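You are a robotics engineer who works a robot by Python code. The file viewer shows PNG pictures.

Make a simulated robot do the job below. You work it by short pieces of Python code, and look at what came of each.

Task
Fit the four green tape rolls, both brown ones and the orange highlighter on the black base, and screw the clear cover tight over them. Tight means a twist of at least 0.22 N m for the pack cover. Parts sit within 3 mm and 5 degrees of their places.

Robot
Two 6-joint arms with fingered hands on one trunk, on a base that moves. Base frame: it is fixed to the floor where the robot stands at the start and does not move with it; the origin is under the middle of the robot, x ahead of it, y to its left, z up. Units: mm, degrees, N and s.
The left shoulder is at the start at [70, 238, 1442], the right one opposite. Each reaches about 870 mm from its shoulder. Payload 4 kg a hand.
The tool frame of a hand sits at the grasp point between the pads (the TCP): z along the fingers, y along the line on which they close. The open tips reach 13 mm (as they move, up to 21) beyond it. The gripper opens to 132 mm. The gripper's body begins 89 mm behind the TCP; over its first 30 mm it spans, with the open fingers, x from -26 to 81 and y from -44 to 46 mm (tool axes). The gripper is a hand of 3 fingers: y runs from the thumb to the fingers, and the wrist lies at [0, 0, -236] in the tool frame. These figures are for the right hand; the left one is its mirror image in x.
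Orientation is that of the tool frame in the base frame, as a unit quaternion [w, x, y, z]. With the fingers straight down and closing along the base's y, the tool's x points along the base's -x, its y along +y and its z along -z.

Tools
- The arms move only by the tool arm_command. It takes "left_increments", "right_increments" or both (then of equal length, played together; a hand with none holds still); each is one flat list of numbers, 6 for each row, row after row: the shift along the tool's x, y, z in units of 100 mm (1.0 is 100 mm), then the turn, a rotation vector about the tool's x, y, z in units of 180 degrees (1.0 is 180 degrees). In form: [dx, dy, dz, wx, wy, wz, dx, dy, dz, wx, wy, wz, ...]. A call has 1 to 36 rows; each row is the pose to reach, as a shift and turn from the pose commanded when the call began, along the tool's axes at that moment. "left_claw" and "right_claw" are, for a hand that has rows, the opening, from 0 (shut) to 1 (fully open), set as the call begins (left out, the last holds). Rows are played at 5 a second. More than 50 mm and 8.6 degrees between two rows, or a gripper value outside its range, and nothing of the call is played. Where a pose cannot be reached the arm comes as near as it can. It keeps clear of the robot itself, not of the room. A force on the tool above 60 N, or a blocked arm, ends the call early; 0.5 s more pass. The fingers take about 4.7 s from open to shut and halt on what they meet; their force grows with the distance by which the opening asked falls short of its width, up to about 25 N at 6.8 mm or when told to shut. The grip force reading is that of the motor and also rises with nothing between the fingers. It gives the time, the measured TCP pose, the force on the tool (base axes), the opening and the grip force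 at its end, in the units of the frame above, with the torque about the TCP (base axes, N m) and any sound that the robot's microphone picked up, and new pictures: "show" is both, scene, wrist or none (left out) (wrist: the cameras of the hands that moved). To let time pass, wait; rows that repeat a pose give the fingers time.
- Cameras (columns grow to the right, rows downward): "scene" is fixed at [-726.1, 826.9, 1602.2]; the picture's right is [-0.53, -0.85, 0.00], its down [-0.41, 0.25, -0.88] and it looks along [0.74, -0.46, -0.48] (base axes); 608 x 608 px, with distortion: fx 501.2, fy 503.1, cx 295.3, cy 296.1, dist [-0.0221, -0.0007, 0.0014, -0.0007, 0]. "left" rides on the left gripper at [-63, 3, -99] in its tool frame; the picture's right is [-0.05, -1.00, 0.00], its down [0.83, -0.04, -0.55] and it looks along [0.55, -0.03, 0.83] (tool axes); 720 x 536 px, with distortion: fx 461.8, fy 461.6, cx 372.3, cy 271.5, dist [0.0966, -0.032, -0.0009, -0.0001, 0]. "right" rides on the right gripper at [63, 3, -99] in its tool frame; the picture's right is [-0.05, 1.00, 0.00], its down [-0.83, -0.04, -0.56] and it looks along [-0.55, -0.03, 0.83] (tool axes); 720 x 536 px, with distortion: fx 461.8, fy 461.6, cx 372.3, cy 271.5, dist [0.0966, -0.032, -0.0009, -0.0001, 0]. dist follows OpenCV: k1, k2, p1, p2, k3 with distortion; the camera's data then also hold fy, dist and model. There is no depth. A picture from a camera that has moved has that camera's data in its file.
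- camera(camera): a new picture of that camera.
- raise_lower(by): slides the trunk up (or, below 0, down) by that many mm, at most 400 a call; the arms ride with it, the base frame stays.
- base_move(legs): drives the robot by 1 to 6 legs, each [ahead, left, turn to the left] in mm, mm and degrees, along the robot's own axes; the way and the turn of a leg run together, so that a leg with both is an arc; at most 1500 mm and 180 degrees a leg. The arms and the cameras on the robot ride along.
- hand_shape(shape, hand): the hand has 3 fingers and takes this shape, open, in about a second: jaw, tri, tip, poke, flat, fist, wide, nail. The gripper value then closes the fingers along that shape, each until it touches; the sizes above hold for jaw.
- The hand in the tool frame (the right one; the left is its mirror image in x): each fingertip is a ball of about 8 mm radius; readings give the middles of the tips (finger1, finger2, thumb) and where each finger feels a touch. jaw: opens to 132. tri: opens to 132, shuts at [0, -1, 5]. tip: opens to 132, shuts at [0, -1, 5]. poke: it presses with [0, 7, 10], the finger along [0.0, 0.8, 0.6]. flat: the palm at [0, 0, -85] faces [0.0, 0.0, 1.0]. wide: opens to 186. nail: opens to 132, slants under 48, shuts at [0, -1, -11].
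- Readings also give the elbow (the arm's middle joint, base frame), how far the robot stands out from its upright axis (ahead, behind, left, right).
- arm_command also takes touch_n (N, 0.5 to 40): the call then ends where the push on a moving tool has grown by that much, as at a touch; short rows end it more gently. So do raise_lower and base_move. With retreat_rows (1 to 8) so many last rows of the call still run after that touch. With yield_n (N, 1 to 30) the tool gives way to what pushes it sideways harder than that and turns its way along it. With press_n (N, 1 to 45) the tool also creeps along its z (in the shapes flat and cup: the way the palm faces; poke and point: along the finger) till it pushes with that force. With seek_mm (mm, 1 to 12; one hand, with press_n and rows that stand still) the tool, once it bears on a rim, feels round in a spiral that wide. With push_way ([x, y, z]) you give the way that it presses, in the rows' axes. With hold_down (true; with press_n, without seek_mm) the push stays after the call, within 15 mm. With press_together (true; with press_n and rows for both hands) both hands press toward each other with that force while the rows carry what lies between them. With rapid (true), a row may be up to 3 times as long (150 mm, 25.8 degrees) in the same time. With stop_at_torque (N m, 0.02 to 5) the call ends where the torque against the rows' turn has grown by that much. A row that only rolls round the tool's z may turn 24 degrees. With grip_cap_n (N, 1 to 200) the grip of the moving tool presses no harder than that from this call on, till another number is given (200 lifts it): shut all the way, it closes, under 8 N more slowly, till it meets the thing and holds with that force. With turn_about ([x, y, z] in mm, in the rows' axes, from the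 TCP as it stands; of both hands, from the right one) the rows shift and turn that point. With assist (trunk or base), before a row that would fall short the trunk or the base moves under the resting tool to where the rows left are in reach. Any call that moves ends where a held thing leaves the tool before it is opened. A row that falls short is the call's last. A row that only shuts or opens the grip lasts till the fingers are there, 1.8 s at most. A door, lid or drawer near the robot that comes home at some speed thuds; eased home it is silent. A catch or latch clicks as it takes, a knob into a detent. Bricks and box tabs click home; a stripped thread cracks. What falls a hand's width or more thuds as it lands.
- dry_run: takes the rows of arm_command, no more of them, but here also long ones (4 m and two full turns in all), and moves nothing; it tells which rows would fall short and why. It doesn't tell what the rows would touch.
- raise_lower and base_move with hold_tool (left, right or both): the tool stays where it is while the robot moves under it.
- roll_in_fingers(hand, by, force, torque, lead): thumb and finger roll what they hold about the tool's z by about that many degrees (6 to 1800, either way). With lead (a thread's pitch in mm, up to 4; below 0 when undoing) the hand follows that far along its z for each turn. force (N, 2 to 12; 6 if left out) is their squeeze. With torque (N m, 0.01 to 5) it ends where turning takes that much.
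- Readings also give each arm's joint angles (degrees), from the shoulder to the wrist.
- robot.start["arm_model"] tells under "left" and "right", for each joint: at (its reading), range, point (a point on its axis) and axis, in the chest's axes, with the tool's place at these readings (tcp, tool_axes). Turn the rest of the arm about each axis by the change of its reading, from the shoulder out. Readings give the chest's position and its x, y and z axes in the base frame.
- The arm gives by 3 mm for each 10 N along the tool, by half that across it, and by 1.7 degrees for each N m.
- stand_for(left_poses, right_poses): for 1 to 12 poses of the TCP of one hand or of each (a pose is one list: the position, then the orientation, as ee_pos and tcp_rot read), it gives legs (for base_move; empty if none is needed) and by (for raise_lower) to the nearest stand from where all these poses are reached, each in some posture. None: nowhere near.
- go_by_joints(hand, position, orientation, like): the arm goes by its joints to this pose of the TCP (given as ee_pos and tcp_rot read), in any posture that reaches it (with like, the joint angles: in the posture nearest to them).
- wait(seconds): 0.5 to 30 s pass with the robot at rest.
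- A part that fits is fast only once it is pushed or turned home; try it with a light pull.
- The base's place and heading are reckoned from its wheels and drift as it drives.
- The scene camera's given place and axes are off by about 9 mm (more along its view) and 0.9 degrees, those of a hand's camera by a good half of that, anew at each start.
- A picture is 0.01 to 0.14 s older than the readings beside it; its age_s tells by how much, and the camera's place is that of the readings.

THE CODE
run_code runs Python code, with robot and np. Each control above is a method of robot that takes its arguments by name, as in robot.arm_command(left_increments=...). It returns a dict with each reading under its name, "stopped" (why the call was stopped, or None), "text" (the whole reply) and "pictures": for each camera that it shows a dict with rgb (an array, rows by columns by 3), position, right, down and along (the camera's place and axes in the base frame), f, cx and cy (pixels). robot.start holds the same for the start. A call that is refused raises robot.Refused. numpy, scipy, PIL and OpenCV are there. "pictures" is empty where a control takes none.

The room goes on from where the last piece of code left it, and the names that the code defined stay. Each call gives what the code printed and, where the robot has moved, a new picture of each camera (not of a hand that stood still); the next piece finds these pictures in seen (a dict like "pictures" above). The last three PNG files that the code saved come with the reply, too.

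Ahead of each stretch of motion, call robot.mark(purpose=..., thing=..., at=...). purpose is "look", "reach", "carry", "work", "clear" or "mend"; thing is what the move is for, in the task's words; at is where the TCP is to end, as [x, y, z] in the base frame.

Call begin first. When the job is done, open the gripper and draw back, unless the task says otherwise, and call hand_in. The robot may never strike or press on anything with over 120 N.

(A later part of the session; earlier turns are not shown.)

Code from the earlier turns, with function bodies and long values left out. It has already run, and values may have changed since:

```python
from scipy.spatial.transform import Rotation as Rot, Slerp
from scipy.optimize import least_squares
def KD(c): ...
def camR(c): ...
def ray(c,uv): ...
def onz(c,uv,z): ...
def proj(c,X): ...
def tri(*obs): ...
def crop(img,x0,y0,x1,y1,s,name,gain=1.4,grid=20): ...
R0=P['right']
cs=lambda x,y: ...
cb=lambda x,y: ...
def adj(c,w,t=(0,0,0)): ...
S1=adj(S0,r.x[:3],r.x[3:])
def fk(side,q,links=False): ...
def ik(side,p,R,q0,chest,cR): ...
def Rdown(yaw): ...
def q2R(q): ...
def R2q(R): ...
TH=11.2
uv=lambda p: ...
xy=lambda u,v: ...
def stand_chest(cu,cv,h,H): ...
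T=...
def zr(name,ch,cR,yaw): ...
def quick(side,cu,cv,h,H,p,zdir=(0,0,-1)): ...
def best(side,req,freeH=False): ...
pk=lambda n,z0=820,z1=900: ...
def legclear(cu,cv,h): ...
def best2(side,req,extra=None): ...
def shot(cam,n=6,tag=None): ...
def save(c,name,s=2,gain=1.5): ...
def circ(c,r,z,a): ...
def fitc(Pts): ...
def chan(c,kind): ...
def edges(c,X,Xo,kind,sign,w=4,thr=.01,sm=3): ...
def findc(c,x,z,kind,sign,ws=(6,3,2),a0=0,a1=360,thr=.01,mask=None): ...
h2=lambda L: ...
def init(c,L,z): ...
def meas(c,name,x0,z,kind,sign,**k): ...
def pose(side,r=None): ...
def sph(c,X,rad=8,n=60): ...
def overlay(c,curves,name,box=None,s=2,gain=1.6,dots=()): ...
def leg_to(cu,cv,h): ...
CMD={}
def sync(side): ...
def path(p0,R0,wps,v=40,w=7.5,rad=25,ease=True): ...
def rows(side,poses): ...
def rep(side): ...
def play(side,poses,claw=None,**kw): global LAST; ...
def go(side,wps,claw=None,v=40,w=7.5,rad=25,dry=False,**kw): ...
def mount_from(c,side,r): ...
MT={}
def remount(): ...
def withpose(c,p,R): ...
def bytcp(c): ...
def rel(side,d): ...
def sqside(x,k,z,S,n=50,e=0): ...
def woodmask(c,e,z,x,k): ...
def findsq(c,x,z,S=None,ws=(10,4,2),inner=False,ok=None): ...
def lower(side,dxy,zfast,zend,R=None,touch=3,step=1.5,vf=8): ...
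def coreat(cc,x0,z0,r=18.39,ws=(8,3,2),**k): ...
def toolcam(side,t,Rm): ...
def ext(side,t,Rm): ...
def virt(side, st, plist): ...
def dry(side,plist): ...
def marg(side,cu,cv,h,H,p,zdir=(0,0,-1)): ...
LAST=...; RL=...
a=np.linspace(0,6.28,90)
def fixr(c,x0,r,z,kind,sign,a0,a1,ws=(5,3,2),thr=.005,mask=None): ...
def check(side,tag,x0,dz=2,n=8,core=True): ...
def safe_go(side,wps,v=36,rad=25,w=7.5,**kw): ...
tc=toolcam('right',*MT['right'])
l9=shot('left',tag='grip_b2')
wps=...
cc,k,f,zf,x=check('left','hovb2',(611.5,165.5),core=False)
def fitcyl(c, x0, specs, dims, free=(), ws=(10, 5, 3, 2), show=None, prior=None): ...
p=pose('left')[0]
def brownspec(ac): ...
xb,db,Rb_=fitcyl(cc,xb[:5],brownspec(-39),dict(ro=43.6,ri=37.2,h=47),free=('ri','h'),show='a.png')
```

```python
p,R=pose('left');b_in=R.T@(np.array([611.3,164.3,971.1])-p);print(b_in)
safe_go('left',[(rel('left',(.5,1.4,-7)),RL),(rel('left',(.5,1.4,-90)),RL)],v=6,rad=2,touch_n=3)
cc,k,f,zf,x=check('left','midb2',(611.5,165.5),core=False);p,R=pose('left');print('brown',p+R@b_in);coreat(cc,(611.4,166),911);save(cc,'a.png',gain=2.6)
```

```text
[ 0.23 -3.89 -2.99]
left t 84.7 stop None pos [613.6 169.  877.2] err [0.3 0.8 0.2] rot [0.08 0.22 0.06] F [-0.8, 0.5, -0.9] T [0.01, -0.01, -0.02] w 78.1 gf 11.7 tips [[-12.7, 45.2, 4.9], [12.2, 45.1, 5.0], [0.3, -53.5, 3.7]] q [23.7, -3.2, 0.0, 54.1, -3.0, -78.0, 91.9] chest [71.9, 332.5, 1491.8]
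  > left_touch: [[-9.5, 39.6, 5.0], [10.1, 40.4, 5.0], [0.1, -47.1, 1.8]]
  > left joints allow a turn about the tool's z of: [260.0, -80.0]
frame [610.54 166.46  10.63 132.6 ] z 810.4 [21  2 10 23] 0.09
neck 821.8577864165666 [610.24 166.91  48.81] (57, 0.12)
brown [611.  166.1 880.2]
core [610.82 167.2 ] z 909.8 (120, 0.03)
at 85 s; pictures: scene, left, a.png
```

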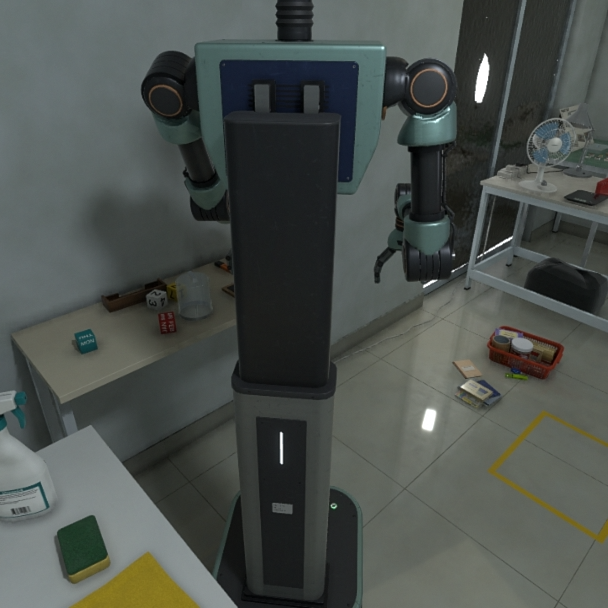

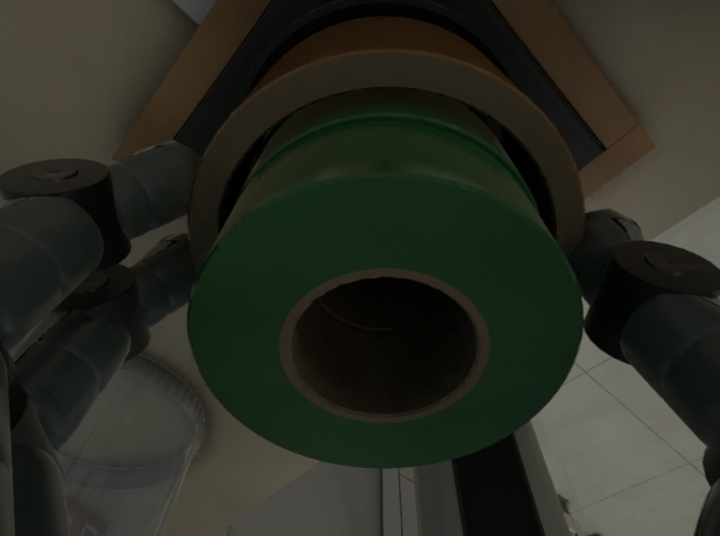

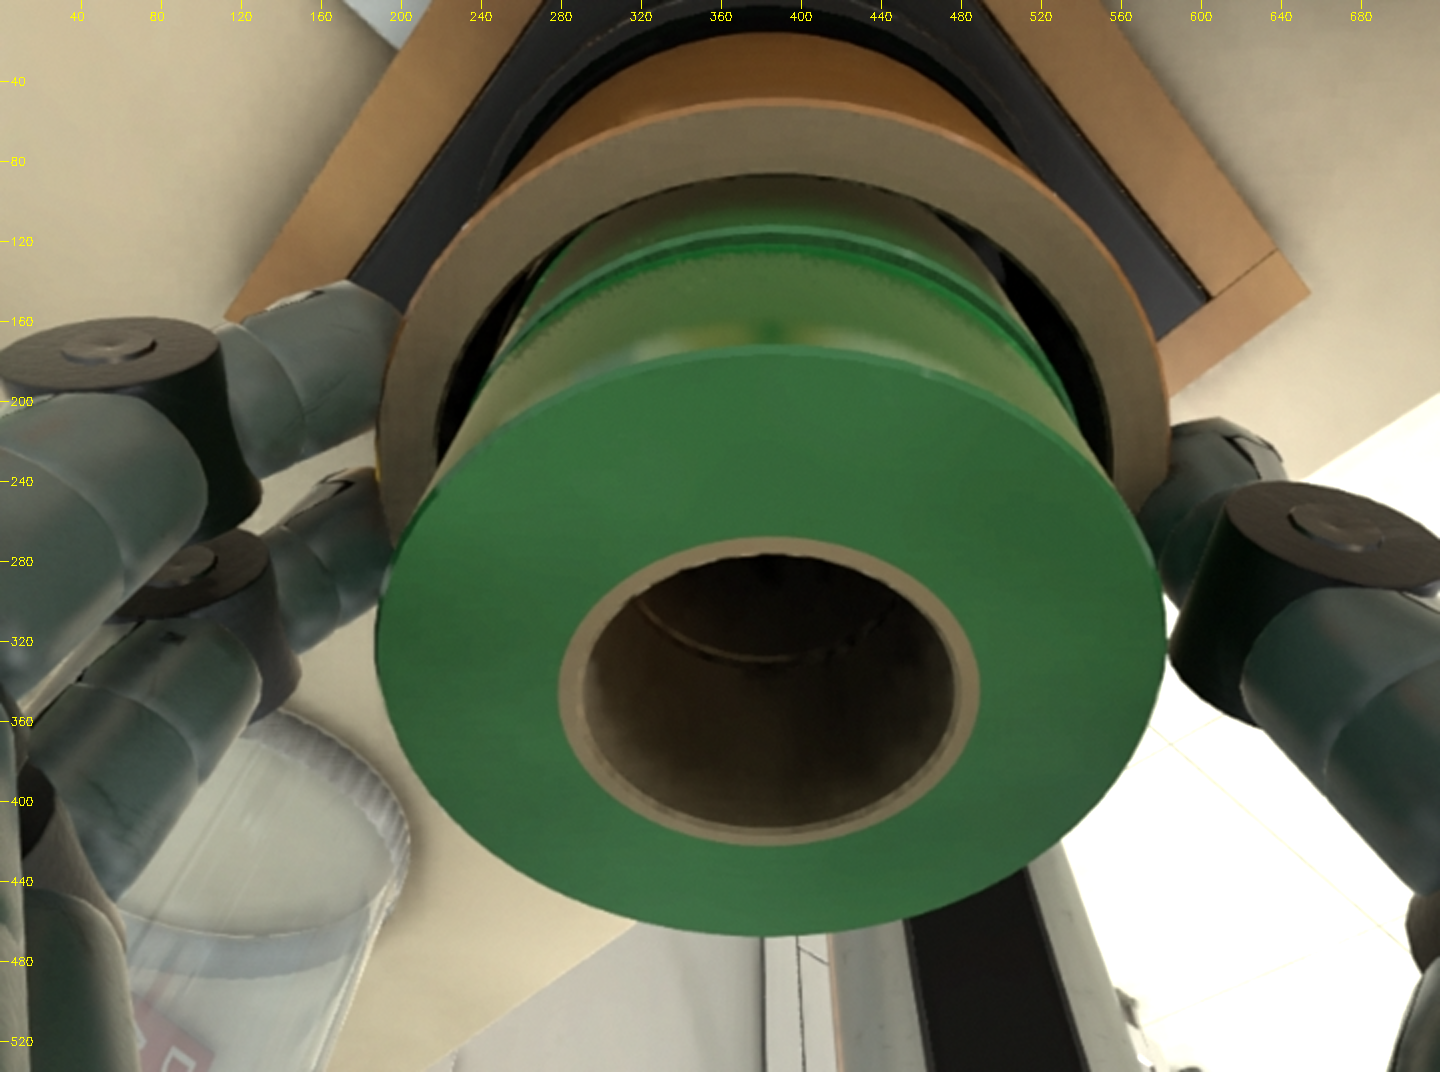

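```python
r=lower('left',np.array([-.2,.3]),862,852,vf=4)
cc,k,f,zf,x=check('left','setb2',(611,166),core=False);p,R=pose('left');print('brown',p+R@b_in);coreat(cc,(611,167),910,a0=-130,a1=50);
```

```text
left t 86.9 stop stopped in row 9 (left hand): the force on the tool changed by as much as was asked; the commanded pose now lies on the row's line, as far along as the tool got pos [614.3 167.6 860. ] err [ 1.2 -0.9  7. ] rot [0.08 0.22 0.06] F [0.6, 0.3, 0.3] T [0.02, -0.02, -0.01] w 78.1 gf 12.1 tips [[-12.7, 45.2, 4.9], [12.2, 45.1, 5.0], [0.3, -53.5, 3.7]] q [25.5, -3.0, 0.0, 48.0, -2.8, -73.6, 92.1] chest [71.9, 332.4, 1491.8]
  > left_touch: [[-8.8, 39.6, 5.0], [10.8, 41.0, 4.6], [-0.6, -46.8, 2.3]]
  > left joints allow a turn about the tool's z of: [260.0, -80.0]
  > stopped in row 9 (left hand): the force on the tool changed by as much as was asked; the commanded pose now lies on the row's line, as far along as the tool got
frame [610.42 165.46  10.52 132.6 ] z 810.7 [19  5 13 24] 0.12
neck 822.1974952104136 [610.3  165.83  48.79] (73, 0.11)
brown [611.7 164.7 863. ]
core [610.88 166.14] z 910.1 (120, 0.01)
at 87 s; pictures: scene, left
```

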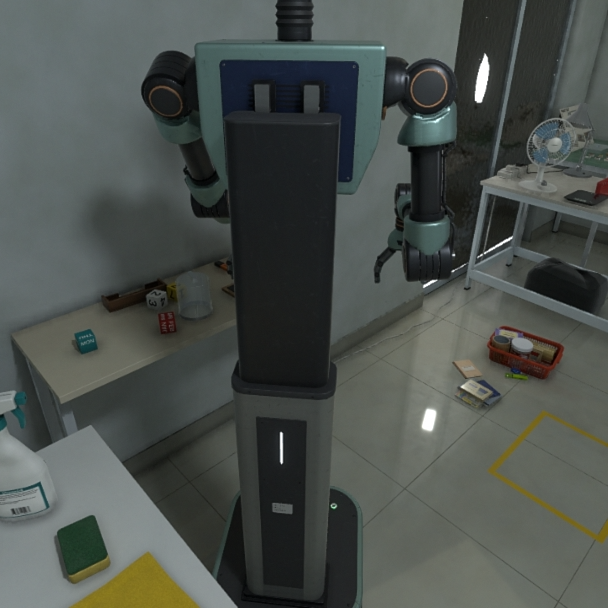

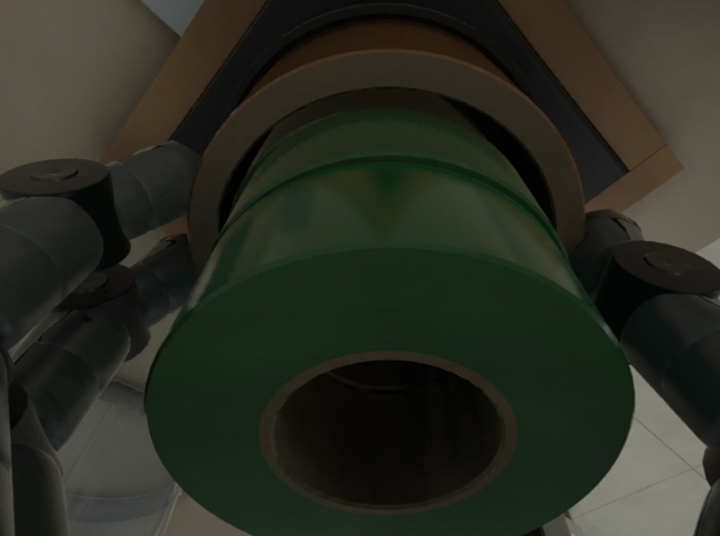

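```python
robot.mark(purpose='clear',thing='brown tape roll',at=[614,168,985])
play('left',[CMD['left']],claw=108/132)
safe_go('left',[(np.r_[CMD['left'][0][:2],985],RL)],v=30)
cc,k,f,zf,x=check('left','upb2',(611,166),core=False);coreat(cc,(611,166),910)
fixr(cc,(611.5,165),43.6,zf+51.5,'red',-1,-130,50)
save(cc,'a.png',gain=2.6)
print('socket',[uv(tri((S1,cb(*s)),(R0,r_))[0]) for s,r_ in (((1120,520),(431,247)),((1172,502),(391,254)),((1124,583),(429,225)))])
T.update(hl=(851,12),base=(632,46),cover=(641,254),b1=(629,-98))
G=np.meshgrid(np.arange(60,340,5.),np.arange(-150,370,5.),np.arange(20,75,5.),np.array([1491.]),indexing='ij')
req=[pk('hl',814),pk('b1',842,930),pk('cover',900,960),pk('base',905,1040)]
ms={f'{nm}{z}':marg('right',*G,(*T[nm],z)) for grp in req for nm,z in grp}
ms['mid']=marg('right',*G,(637,160,1040))
m=np.minimum.reduce(list(ms.values()));m=np.where(legclear(*G[:3])>70,m,-99)
for k in range(m.shape[2]):
    mm=m[:,:,k,0];i=np.unravel_index(mm.argmax(),mm.shape)+(k,0);print(round(m[i],1),[float(g[i]) for g in G],{a:round(float(b[i]),1) for a,b in ms.items()})
```

```text
left t 88.3 stop None pos [614.  167.8 859.8] err [ 0.9 -0.7  0.8] rot [0.08 0.22 0.06] F [0.9, 0.6, -0.3] T [-0.01, 0.0, 0.01] w 107.4 gf 0.0 tips [[-11.8, 62.4, 6.0], [12.0, 60.9, 5.8], [-0.2, -64.2, 4.3]] q [25.5, -3.0, 0.0, 47.9, -2.8, -73.5, 92.1] chest [71.8, 332.5, 1491.8]
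  > left_mean force: [0.08, 0.1, 0.16]
  > right_mean force: [-0.17, -0.22, 0.0]
  > left joints allow a turn about the tool's z of: [260.0, -80.0]
left t 90.2 stop None pos [615.3 167.9 986. ] err [ 2.2 -0.6  1. ] rot [0.08 0.22 0.06] F [0.1, -0.4, 0.1] T [0.02, 0.01, 0.03] w 107.7 gf 0.0 tips [[-11.8, 62.4, 6.0], [12.0, 60.9, 5.8], [-0.2, -64.2, 4.3]] q [20.9, -4.0, 0.0, 78.1, -3.8, -99.1, 90.8] chest [71.8, 332.4, 1491.8]
  > left joints allow a turn about the tool's z of: [260.0, -80.0]
frame [612.94 165.29  10.8  132.6 ] z 811.7 [20 21 21 18] 0.14
neck 823.1835228509672 [611.62 165.86  49.26] (43, 0.19)
core [612.91 165.69] z 911.9 (120, 0.03)
fix 43.6 863.1835228509672 [612.92 163.76] 33 0.1
socket [array([ 906.16, -325.33]), array([ 907.79, -406.8 ]), array([ 899.11, -321.32])]
-4.7 [240.0, 315.0, 20.0, 1491.0] {'hl814': -4.7, 'hl900': 13.7, 'b1842': 10.1, 'b1930': 1.3, 'cover900': -0.5, 'cover960': -3.7, 'base905': 13.6, 'base1040': -2.3, 'mid': 3.5}
-3.0 [225.0, 275.0, 25.0, 1491.0] {'hl814': -3.0, 'hl900': 14.8, 'b1842': 10.0, 'b1930': 0.3, 'cover900': 0.0, 'cover960': -2.9, 'base905': 14.0, 'base1040': -1.0, 'mid': 2.8}
-1.8 [215.0, 235.0, 30.0, 1491.0] {'hl814': -0.8, 'hl900': 14.1, 'b1842': 10.1, 'b1930': -0.7, 'cover900': 0.9, 'cover960': -1.8, 'base905': 14.3, 'base1040': -0.2, 'mid': 2.4}
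-0.4 [200.0, 190.0, 35.0, 1491.0] {'hl814': -0.4, 'hl900': 13.6, 'b1842': 10.4, 'b1930': -0.3, 'cover900': 2.5, 'cover960': 0.4, 'base905': 14.9, 'base1040': 2.6, 'mid': 1.8}
0.8 [195.0, 140.0, 40.0, 1491.0] {'hl814': 1.6, 'hl900': 13.3, 'b1842': 11.1, 'b1930': 1.0, 'cover900': 2.7, 'cover960': 0.8, 'base905': 15.9, 'base1040': 5.8, 'mid': 1.0}
1.2 [190.0, 100.0, 45.0, 1491.0] {'hl814': 2.8, 'hl900': 12.6, 'b1842': 11.4, 'b1930': 1.3, 'cover900': 5.5, 'cover960': 4.2, 'base905': 16.0, 'base1040': 6.2, 'mid': 1.2}
1.7 [185.0, 60.0, 50.0, 1491.0] {'hl814': 3.4, 'hl900': 11.9, 'b1842': 11.7, 'b1930': 1.8, 'cover900': 9.0, 'cover960': 8.5, 'base905': 16.0, 'base1040': 6.3, 'mid': 1.7}
2.5 [250.0, 65.0, 55.0, 1491.0] {'hl814': 13.2, 'hl900': 8.8, 'b1842': 13.0, 'b1930': 3.3, 'cover900': 5.0, 'cover960': 3.3, 'base905': 16.7, 'base1040': 2.5, 'mid': 2.5}
3.7 [280.0, 60.0, 60.0, 1491.0] {'hl814': 12.1, 'hl900': 6.4, 'b1842': 14.4, 'b1930': 6.5, 'cover900': 5.4, 'cover960': 3.7, 'base905': 17.3, 'base1040': 3.9, 'mid': 4.6}
5.1 [290.0, 35.0, 65.0, 1491.0] {'hl814': 11.6, 'hl900': 5.1, 'b1842': 15.6, 'b1930': 8.9, 'cover900': 8.3, 'cover960': 7.3, 'base905': 17.9, 'base1040': 6.9, 'mid': 5.4}
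5.1 [195.0, -105.0, 70.0, 1491.0] {'hl814': 6.3, 'hl900': 9.2, 'b1842': 13.4, 'b1930': 5.2, 'cover900': 22.5, 'cover960': 18.6, 'base905': 15.9, 'base1040': 6.9, 'mid': 5.1}
at 90 s; pictures: scene, left, a.png
```

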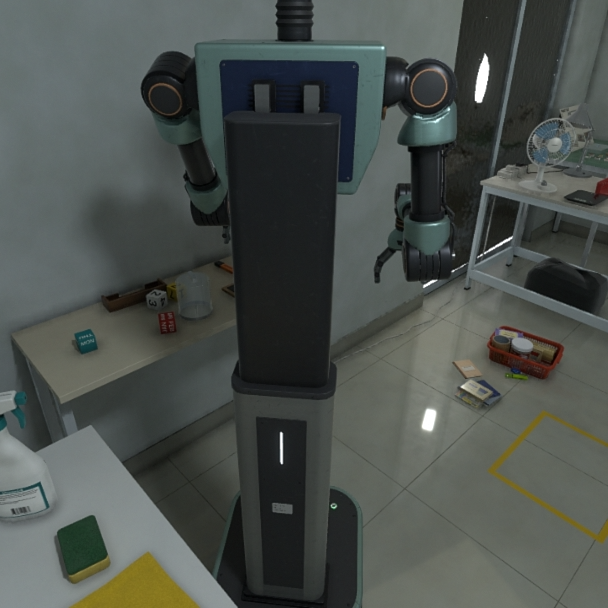

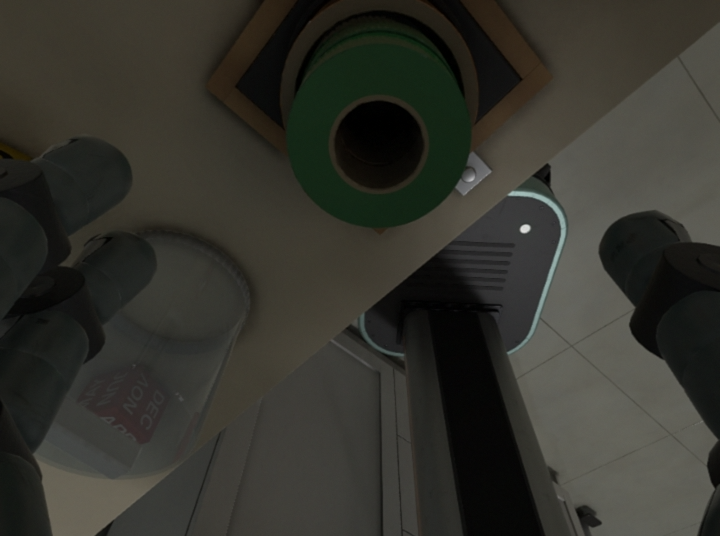

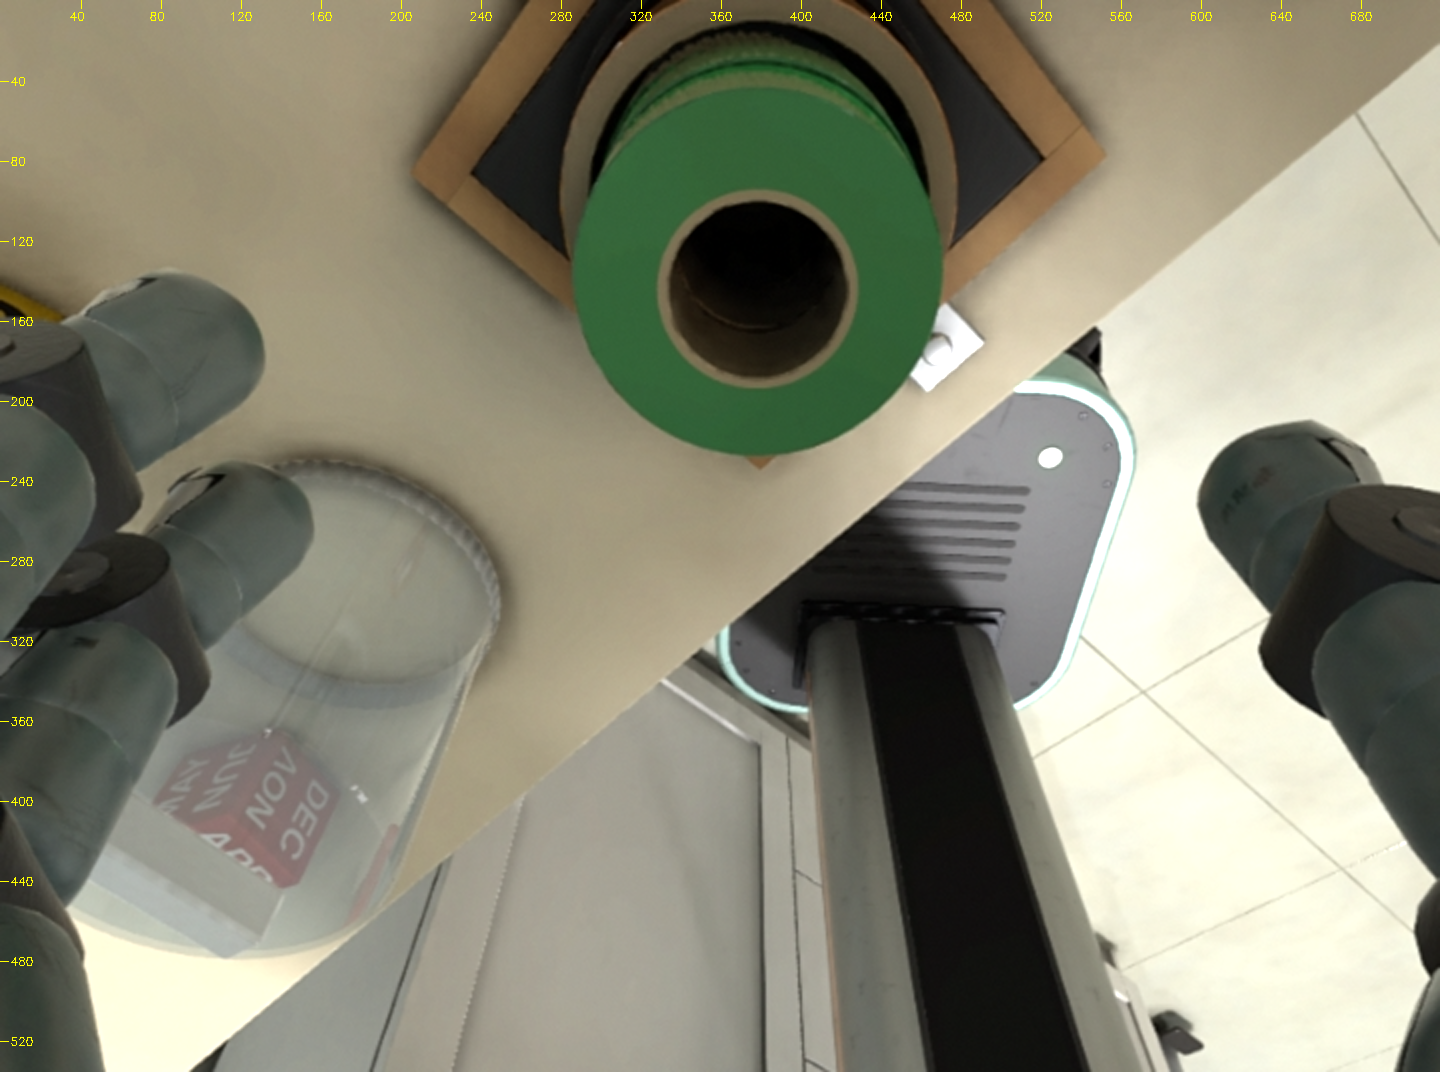

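```python
def Rpen(yaw,pitch):  # pitch 0: fingers down; 90: fingers level, pointing along yaw
    return Rot.from_euler('z',yaw,degrees=True).as_matrix()@Rot.from_euler('y',-pitch,degrees=True).as_matrix()@np.diag([-1.,1,-1])
print(Rpen(0,90))
for st in [(280,165,20,1491),(265,120,28,1491)]:
  ch,cR=stand_chest(*st)
  print(st,{n+str(z):round(float(marg('right',*st,(*T[n],z))),1) for n,z in pk('hl',814)+pk('b1',842,965)+pk('base',905,970)},legclear(*st[:3]))
  for ph in (60,85):
    ps=path(np.r_[xy(851,12),816],Rpen(13.4,5),[(np.r_[xy(840,12),880],Rpen(13.4,5)),(np.r_[xy(740,10),990],Rpen(TH+ph*.6,45)),(np.r_[xy(632,46),1010],Rpen(TH+ph,95)),(np.r_[xy(632,46),935],Rpen(TH+ph,95))],50,15,ease=False)
    q=[20,10,0,60,0,-80,-90];print(' ph',ph)
    for p,R in ps:
        q,e=ik('right',p,R,q,ch,cR);Lk=fk('right',q,True)[2]@cR.T+ch
        print('  ',np.r_[uv(p),p[2]].round(),q.round(),round(e,1),'elbow',np.r_[uv(Lk[3]),Lk[3,2]].round(),'wrist',np.r_[uv(Lk[5]),Lk[5,2]].round())
s_now=shot('scene',n=8,tag='sc');crop(s_now['rgb'],130,120,480,320,4,'a.png',1.8)
```

```text
[[-0.  0.  1.]
 [ 0.  1.  0.]
 [-1.  0. -0.]]
(280, 165, 20, 1491) {'hl814': 6.9, 'hl900': 20.7, 'b1842': 16.8, 'b1965': 9.4, 'base905': 9.9, 'base970': 9.2} 184.00738328111618
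 ph 60
   [842.  12. 865.] [ 10.  11.   0.  68.  10. -74. -76.] 0.0 elbow [ 527.  -66. 1188.] wrist [ 821.   11. 1100.]
   [820.  12. 902.] [ -2.  14.   0.  88.  13. -74. -79.] 0.0 elbow [ 471. -102. 1180.] wrist [ 769.   -4. 1132.]
   [791.  11. 934.] [-15.  19.   0. 103.  19. -63. -84.] 0.0 elbow [ 412. -152. 1191.] wrist [ 702.  -31. 1148.]
   [762.  10. 965.] [-28.  26.   0. 113.  24. -47. -88.] 0.0 elbow [ 369. -207. 1223.] wrist [ 643.  -62. 1156.]
   [734.  13. 990.] [-40.  33.   0. 116.  32. -26. -97.] 0.0 elbow [ 345. -251. 1264.] wrist [ 595.  -95. 1148.]
   [704.  22. 997.] [ -45.   32.    0.  110.  104.  -12. -172.] 1.0 elbow [ 323. -256. 1278.] wrist [ 558. -124. 1110.]
   [ 675.   32. 1002.] [ -47.   31.    0.  114.  101.  -14. -172.] 48.7 elbow [ 310. -252. 1281.] wrist [ 545. -112. 1120.]
   [ 646.   41. 1007.] [ -49.   29.    0.  117.   99.  -18. -172.] 96.1 elbow [ 300. -249. 1283.] wrist [ 536. -102. 1130.]
   [632.  46. 984.] [ -47.   27.    0.  114.   98.  -23. -172.] 123.7 elbow [ 297. -236. 1273.] wrist [ 537.  -99. 1117.]
   [632.  46. 935.] [ -43.   23.    0.  107.   95.  -27. -172.] 134.9 elbow [ 300. -214. 1253.] wrist [ 543. -100. 1085.]
 ph 85
   [842.  12. 864.] [ 10.  11.   0.  68.  10. -74. -76.] 0.0 elbow [ 527.  -66. 1188.] wrist [ 822.   11. 1100.]
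   [823.  12. 898.] [  0.  14.   0.  86.  15. -74. -81.] 0.0 elbow [ 481. -101. 1181.] wrist [ 779.   -6. 1130.]
   [799.  11. 925.] [-11.  20.   0.  99.  23. -66. -89.] 0.0 elbow [ 434. -149. 1190.] wrist [ 726.  -36. 1145.]
   [775.  11. 951.] [-22.  28.   0. 107.  34. -53. -98.] 0.0 elbow [ 402. -203. 1216.] wrist [ 682.  -69. 1153.]
   [751.  10. 978.] [ -32.   37.    0.  111.   47.  -37. -111.] 0.0 elbow [ 387. -254. 1257.] wrist [ 647. -104. 1157.]
   [726.  15. 993.] [ -39.   42.    0.  109.   82.  -25. -146.] 0.0 elbow [ 382. -282. 1287.] wrist [ 624. -140. 1140.]
   [699.  24. 998.] [ -39.   42.    0.  106.  106.  -29. -172.] 23.3 elbow [ 377. -281. 1287.] wrist [ 617. -151. 1125.]
   [ 672.   33. 1003.] [ -38.   40.    0.  107.  107.  -37. -172.] 65.9 elbow [ 377. -275. 1280.] wrist [ 621. -142. 1128.]
   [ 645.   42. 1007.] [ -35.   38.    0.  105.  109.  -48. -172.] 106.7 elbow [ 381. -264. 1267.] wrist [ 633. -135. 1125.]
   [632.  46. 983.] [ -32.   34.    0.  101.  108.  -56. -172.] 130.3 elbow [ 379. -245. 1250.] wrist [ 638. -133. 1106.]
   [632.  46. 935.] [ -30.   30.    0.   96.  102.  -56. -172.] 142.5 elbow [ 374. -225. 1235.] wrist [ 633. -131. 1078.]
(265, 120, 28, 1491) {'hl814': 8.8, 'hl900': 19.2, 'b1842': 16.7, 'b1965': 8.7, 'base905': 11.9, 'base970': 11.8} 166.43307710107445
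 ph 60
   [842.  12. 865.] [  8.  15.   0.  71.  13. -74. -69.] 0.0 elbow [ 538. -100. 1189.] wrist [ 821.   11. 1100.]
   [820.  12. 902.] [ -4.  18.   0.  90.  15. -73. -70.] 0.0 elbow [ 489. -142. 1185.] wrist [ 769.   -4. 1132.]
   [791.  11. 934.] [-18.  22.   0. 105.  17. -61. -73.] 0.0 elbow [ 435. -195. 1199.] wrist [ 702.  -31. 1148.]
   [762.  10. 965.] [-31.  27.   0. 115.  17. -45. -76.] 0.0 elbow [ 398. -247. 1232.] wrist [ 643.  -62. 1156.]
   [734.  13. 990.] [-43.  32.   0. 118.  15. -25. -77.] 0.0 elbow [ 373. -286. 1271.] wrist [ 595.  -95. 1148.]
   [704.  22. 997.] [ -48.   30.    0.  112.  105.   -4. -172.] 0.0 elbow [ 347. -288. 1282.] wrist [ 558. -125. 1109.]
   [ 675.   32. 1002.] [ -50.   27.    0.  115.  100.   -7. -172.] 46.9 elbow [ 330. -281. 1283.] wrist [ 542. -113. 1119.]
   [ 646.   41. 1007.] [ -51.   25.    0.  118.   97.  -12. -172.] 93.8 elbow [ 317. -277. 1285.] wrist [ 532. -103. 1129.]
   [632.  46. 984.] [ -49.   23.    0.  116.   95.  -16. -172.] 121.5 elbow [ 313. -265. 1276.] wrist [ 533. -100. 1117.]
   [632.  46. 935.] [ -45.   19.    0.  108.   93.  -20. -172.] 133.0 elbow [ 316. -245. 1257.] wrist [ 539.  -99. 1086.]
 ph 85
   [842.  12. 864.] [  8.  15.   0.  70.  13. -74. -69.] 0.0 elbow [ 538. -100. 1189.] wrist [ 822.   11. 1100.]
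   [823.  12. 898.] [ -3.  18.   0.  87.  17. -73. -73.] 0.0 elbow [ 497. -140. 1186.] wrist [ 779.   -6. 1130.]
   [799.  11. 925.] [-15.  23.   0. 100.  23. -64. -79.] 0.0 elbow [ 456. -192. 1199.] wrist [ 726.  -36. 1145.]
   [775.  11. 951.] [-26.  30.   0. 109.  29. -50. -86.] 0.0 elbow [ 430. -246. 1228.] wrist [ 682.  -69. 1153.]
   [751.  10. 978.] [-36.  39.   0. 114.  37. -33. -95.] 0.0 elbow [ 421. -294. 1271.] wrist [ 647. -104. 1157.]
   [726.  15. 993.] [ -43.   43.    0.  112.   71.  -16. -131.] 0.0 elbow [ 418. -319. 1301.] wrist [ 624. -140. 1140.]
   [699.  24. 998.] [ -44.   42.    0.  109.  108.  -19. -172.] 23.0 elbow [ 408. -316. 1298.] wrist [ 614. -149. 1124.]
   [ 672.   33. 1003.] [ -43.   40.    0.  110.  107.  -26. -172.] 65.7 elbow [ 403. -310. 1291.] wrist [ 614. -138. 1128.]
   [ 645.   42. 1007.] [ -41.   38.    0.  111.  107.  -35. -172.] 107.2 elbow [ 403. -301. 1281.] wrist [ 620. -127. 1130.]
   [632.  46. 983.] [ -38.   34.    0.  106.  106.  -43. -172.] 130.8 elbow [ 399. -284. 1263.] wrist [ 627. -124. 1112.]
   [632.  46. 935.] [ -35.   30.    0.  100.  102.  -46. -172.] 141.7 elbow [ 392. -263. 1245.] wrist [ 626. -124. 1083.]
at 90 s; pictures: a.png
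```

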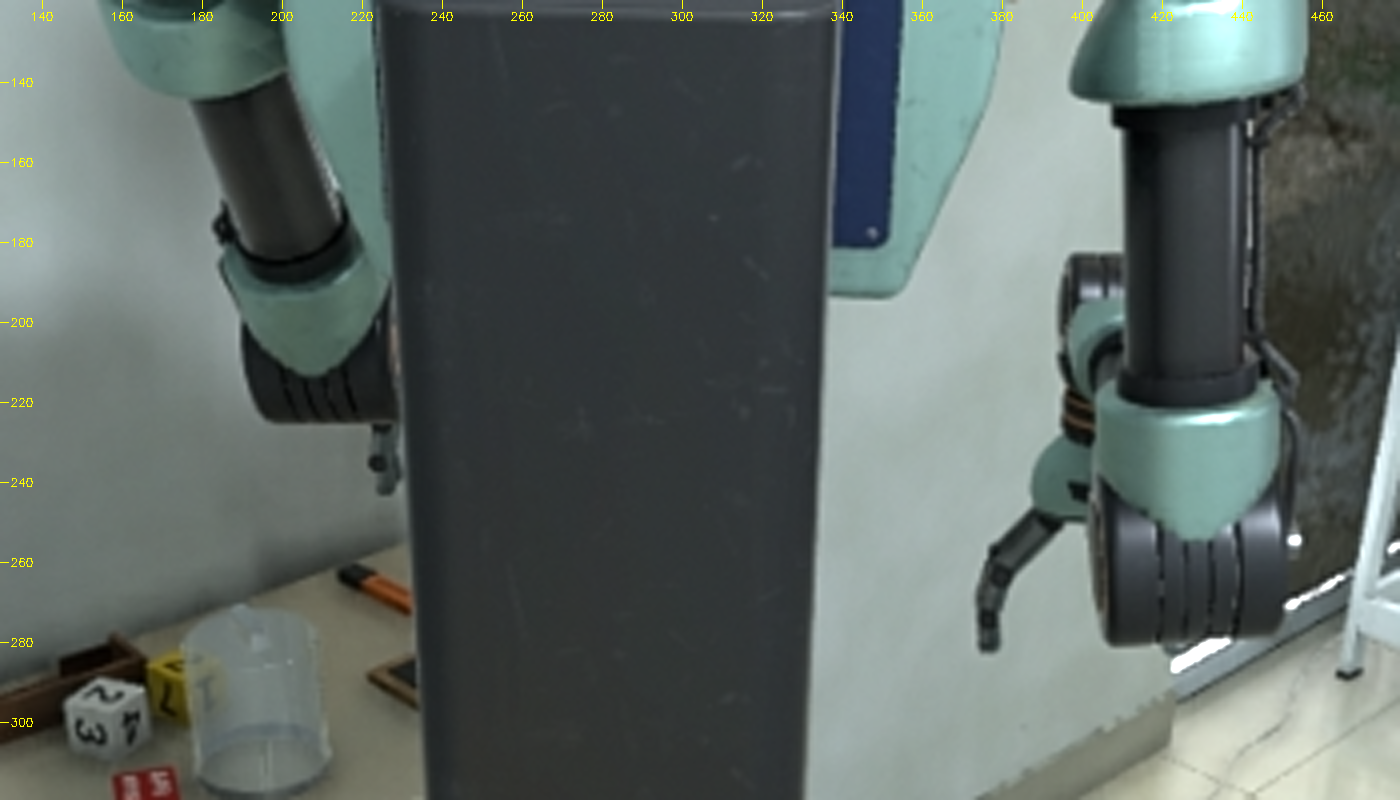

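```python
def jpath(side,wps,q0,ch,cR,v=35,w=7.5,seeds=None,verbose=True):
    # joint-space path between poses; the model's residual is blended out so that the waypoints are met exactly
    qs=[];q=q0
    for i,(p,R) in enumerate(wps):
        q,e=ik(side,p,R,q if not seeds or seeds[i] is None else seeds[i],ch,cR);assert e<1,(i,e,q);qs.append(q)
        if verbose: print('  wp',q.round())
    dense=[]
    for a_,b_ in zip(qs[:-1],qs[1:]):
        for s in np.linspace(0,1,21)[1:]:
            p,R=fk(side,a_+(b_-a_)*s);U_,_,V_=np.linalg.svd(cR@R);dense.append((cR@p+ch,U_@V_))
    return path(*wps[0],dense,v,w,rad=15)
st=(280,165,20);ch,cR=stand_chest(*st,1491)
wp=[(np.r_[xy(851,12),816],Rpen(13.4,5)),(np.r_[xy(840,12),890],Rpen(13.4,5)),(np.r_[xy(790,60),1000],Rpen(TH+18,40)),(np.r_[xy(700,65),1035],Rpen(TH+20,75)),(np.r_[xy(632,46),1020],Rpen(TH+20,95)),(np.r_[xy(632,46),935],Rpen(TH+20,95))]
sd=[None,None,None,[-35,0,0,85,0,25,-90],[-40,0,0,75,0,60,-90],None]
ps=jpath('right',wp,[20,10,0,60,0,-80,-90],ch,cR,seeds=sd)
for p,R in ps: print(np.r_[uv(p),p[2]].round(),'pen end',np.r_[uv(p+R@[87,0,12]),(p+R@[87,0,12])[2]].round())
print(dry('right',virt('right',st,[wp[0]]+ps)))
```

```text
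wp [ 17.  10.   0.  51.   9. -63. -79.]
  wp [  9.  12.   0.  75.  11. -79. -75.]
  wp [-22.   8.   0. 117.   3. -55. -83.]
  wp [-47.  -0.   0. 113.  -1.   8. -89.]
  wp [-46.  -1.   0.  90.  -1.  51. -90.]
  wp [-32.  -1.   0.  62.  -0.  65. -90.]
[851.  12. 825.] pen end [766.   9. 805.]
[849.  12. 850.] pen end [764.   9. 831.]
[842.  12. 882.] pen end [757.   9. 862.]
[836.  19. 895.] pen end [752.  12. 868.]
[829.  28. 906.] pen end [749.  18. 870.]
[820.  38. 924.] pen end [746.  24. 879.]
[809.  47. 948.] pen end [741.  31. 895.]
[798.  55. 978.] pen end [737.  38. 917.]
[787.  62. 998.] pen end [734.  45. 931.]
[776.  68. 997.] pen end [730.  53. 924.]
[ 760.   71. 1001.] pen end [724.  60. 922.]
[ 740.   71. 1010.] pen end [714.  63. 927.]
[ 717.   68. 1024.] pen end [700.  63. 938.]
[ 694.   64. 1031.] pen end [688.  61. 943.]
[ 674.   58. 1024.] pen end [678.  59. 936.]
[ 646.   50. 1020.] pen end [660.  55. 934.]
[ 632.   46. 1001.] pen end [650.  53. 915.]
[632.  46. 968.] pen end [650.  53. 882.]
[632.  46. 943.] pen end [650.  53. 857.]
[632.  46. 935.] pen end [650.  53. 849.]
every row is in reach
at 90 s; pictures: scene
```

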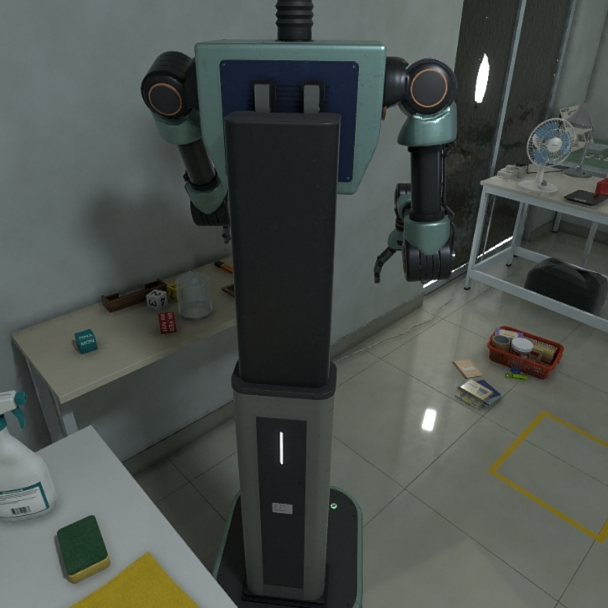

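```python
robot.mark(purpose='reach',thing='brown tape roll',at=[636,27,848])
LAST=robot.base_move(legs=[leg_to(*st)]);sync('right');sync('left');rep('right');print(LAST['robot x, y, heading'],uv(LAST['robot x, y, heading']))
assert not LAST['stopped']
c14=shot('right',n=10,tag='penview');save(c14,'b.png',gain=2)
RR=Rdown(LAST['robot x, y, heading'][2])
tb=np.array([636.5,25,897])+RR@[0,3,0]
safe_go('right',[((645,55,935),RR),(tb,RR)],v=32)
c15=shot('right',tag='pre_b1');cc=bytcp(c15)
x=meas(cc,'b1i',(636.5,25,37.6),851,'R',1,ws=(20,8,3,2))
overlay(cc,[proj(cc,circ(x,x[2],851,a))],'a.png',gain=2.2);
```

```text
right t 93.7 stop None pos [681.  175.4 964.7] err [0. 0. 0.] rot [0. 0. 0.] F [0.2, -0.2, 0.0] T [-0.03, 0.0, -0.01] w 111.5 gf 0.1 tips [[11.7, 63.8, 5.3], [-12.4, 64.9, 5.5], [-0.2, -64.8, 3.9]] q [-11.1, 7.0, 0.0, 111.7, 6.9, -100.4, -87.4] chest [242.0, 220.5, 1491.5]
[240.7, 219.2, 31.4] [278.69 168.27]
right t 95.7 stop None pos [635.4  27.7 896.7] err [ 0.46  0.14 -0.3 ] rot [-0.14  0.08 -0.08] F [0.4, 0.3, 0.1] T [0.03, 0.0, -0.01] w 111.5 gf 0.0 tips [[11.7, 63.8, 5.3], [-12.4, 64.9, 5.5], [-0.2, -64.8, 3.9]] q [-33.5, 32.3, 0.0, 109.4, 27.7, -73.4, -79.3] chest [242.3, 220.2, 1491.5]
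  > right joints allow a turn about the tool's z of: [250.0, -90.0]
b1i 851 [635.49  22.21  37.43] (116, 0.06)
at 96 s; pictures: scene, right, left, b.png, a.png
```

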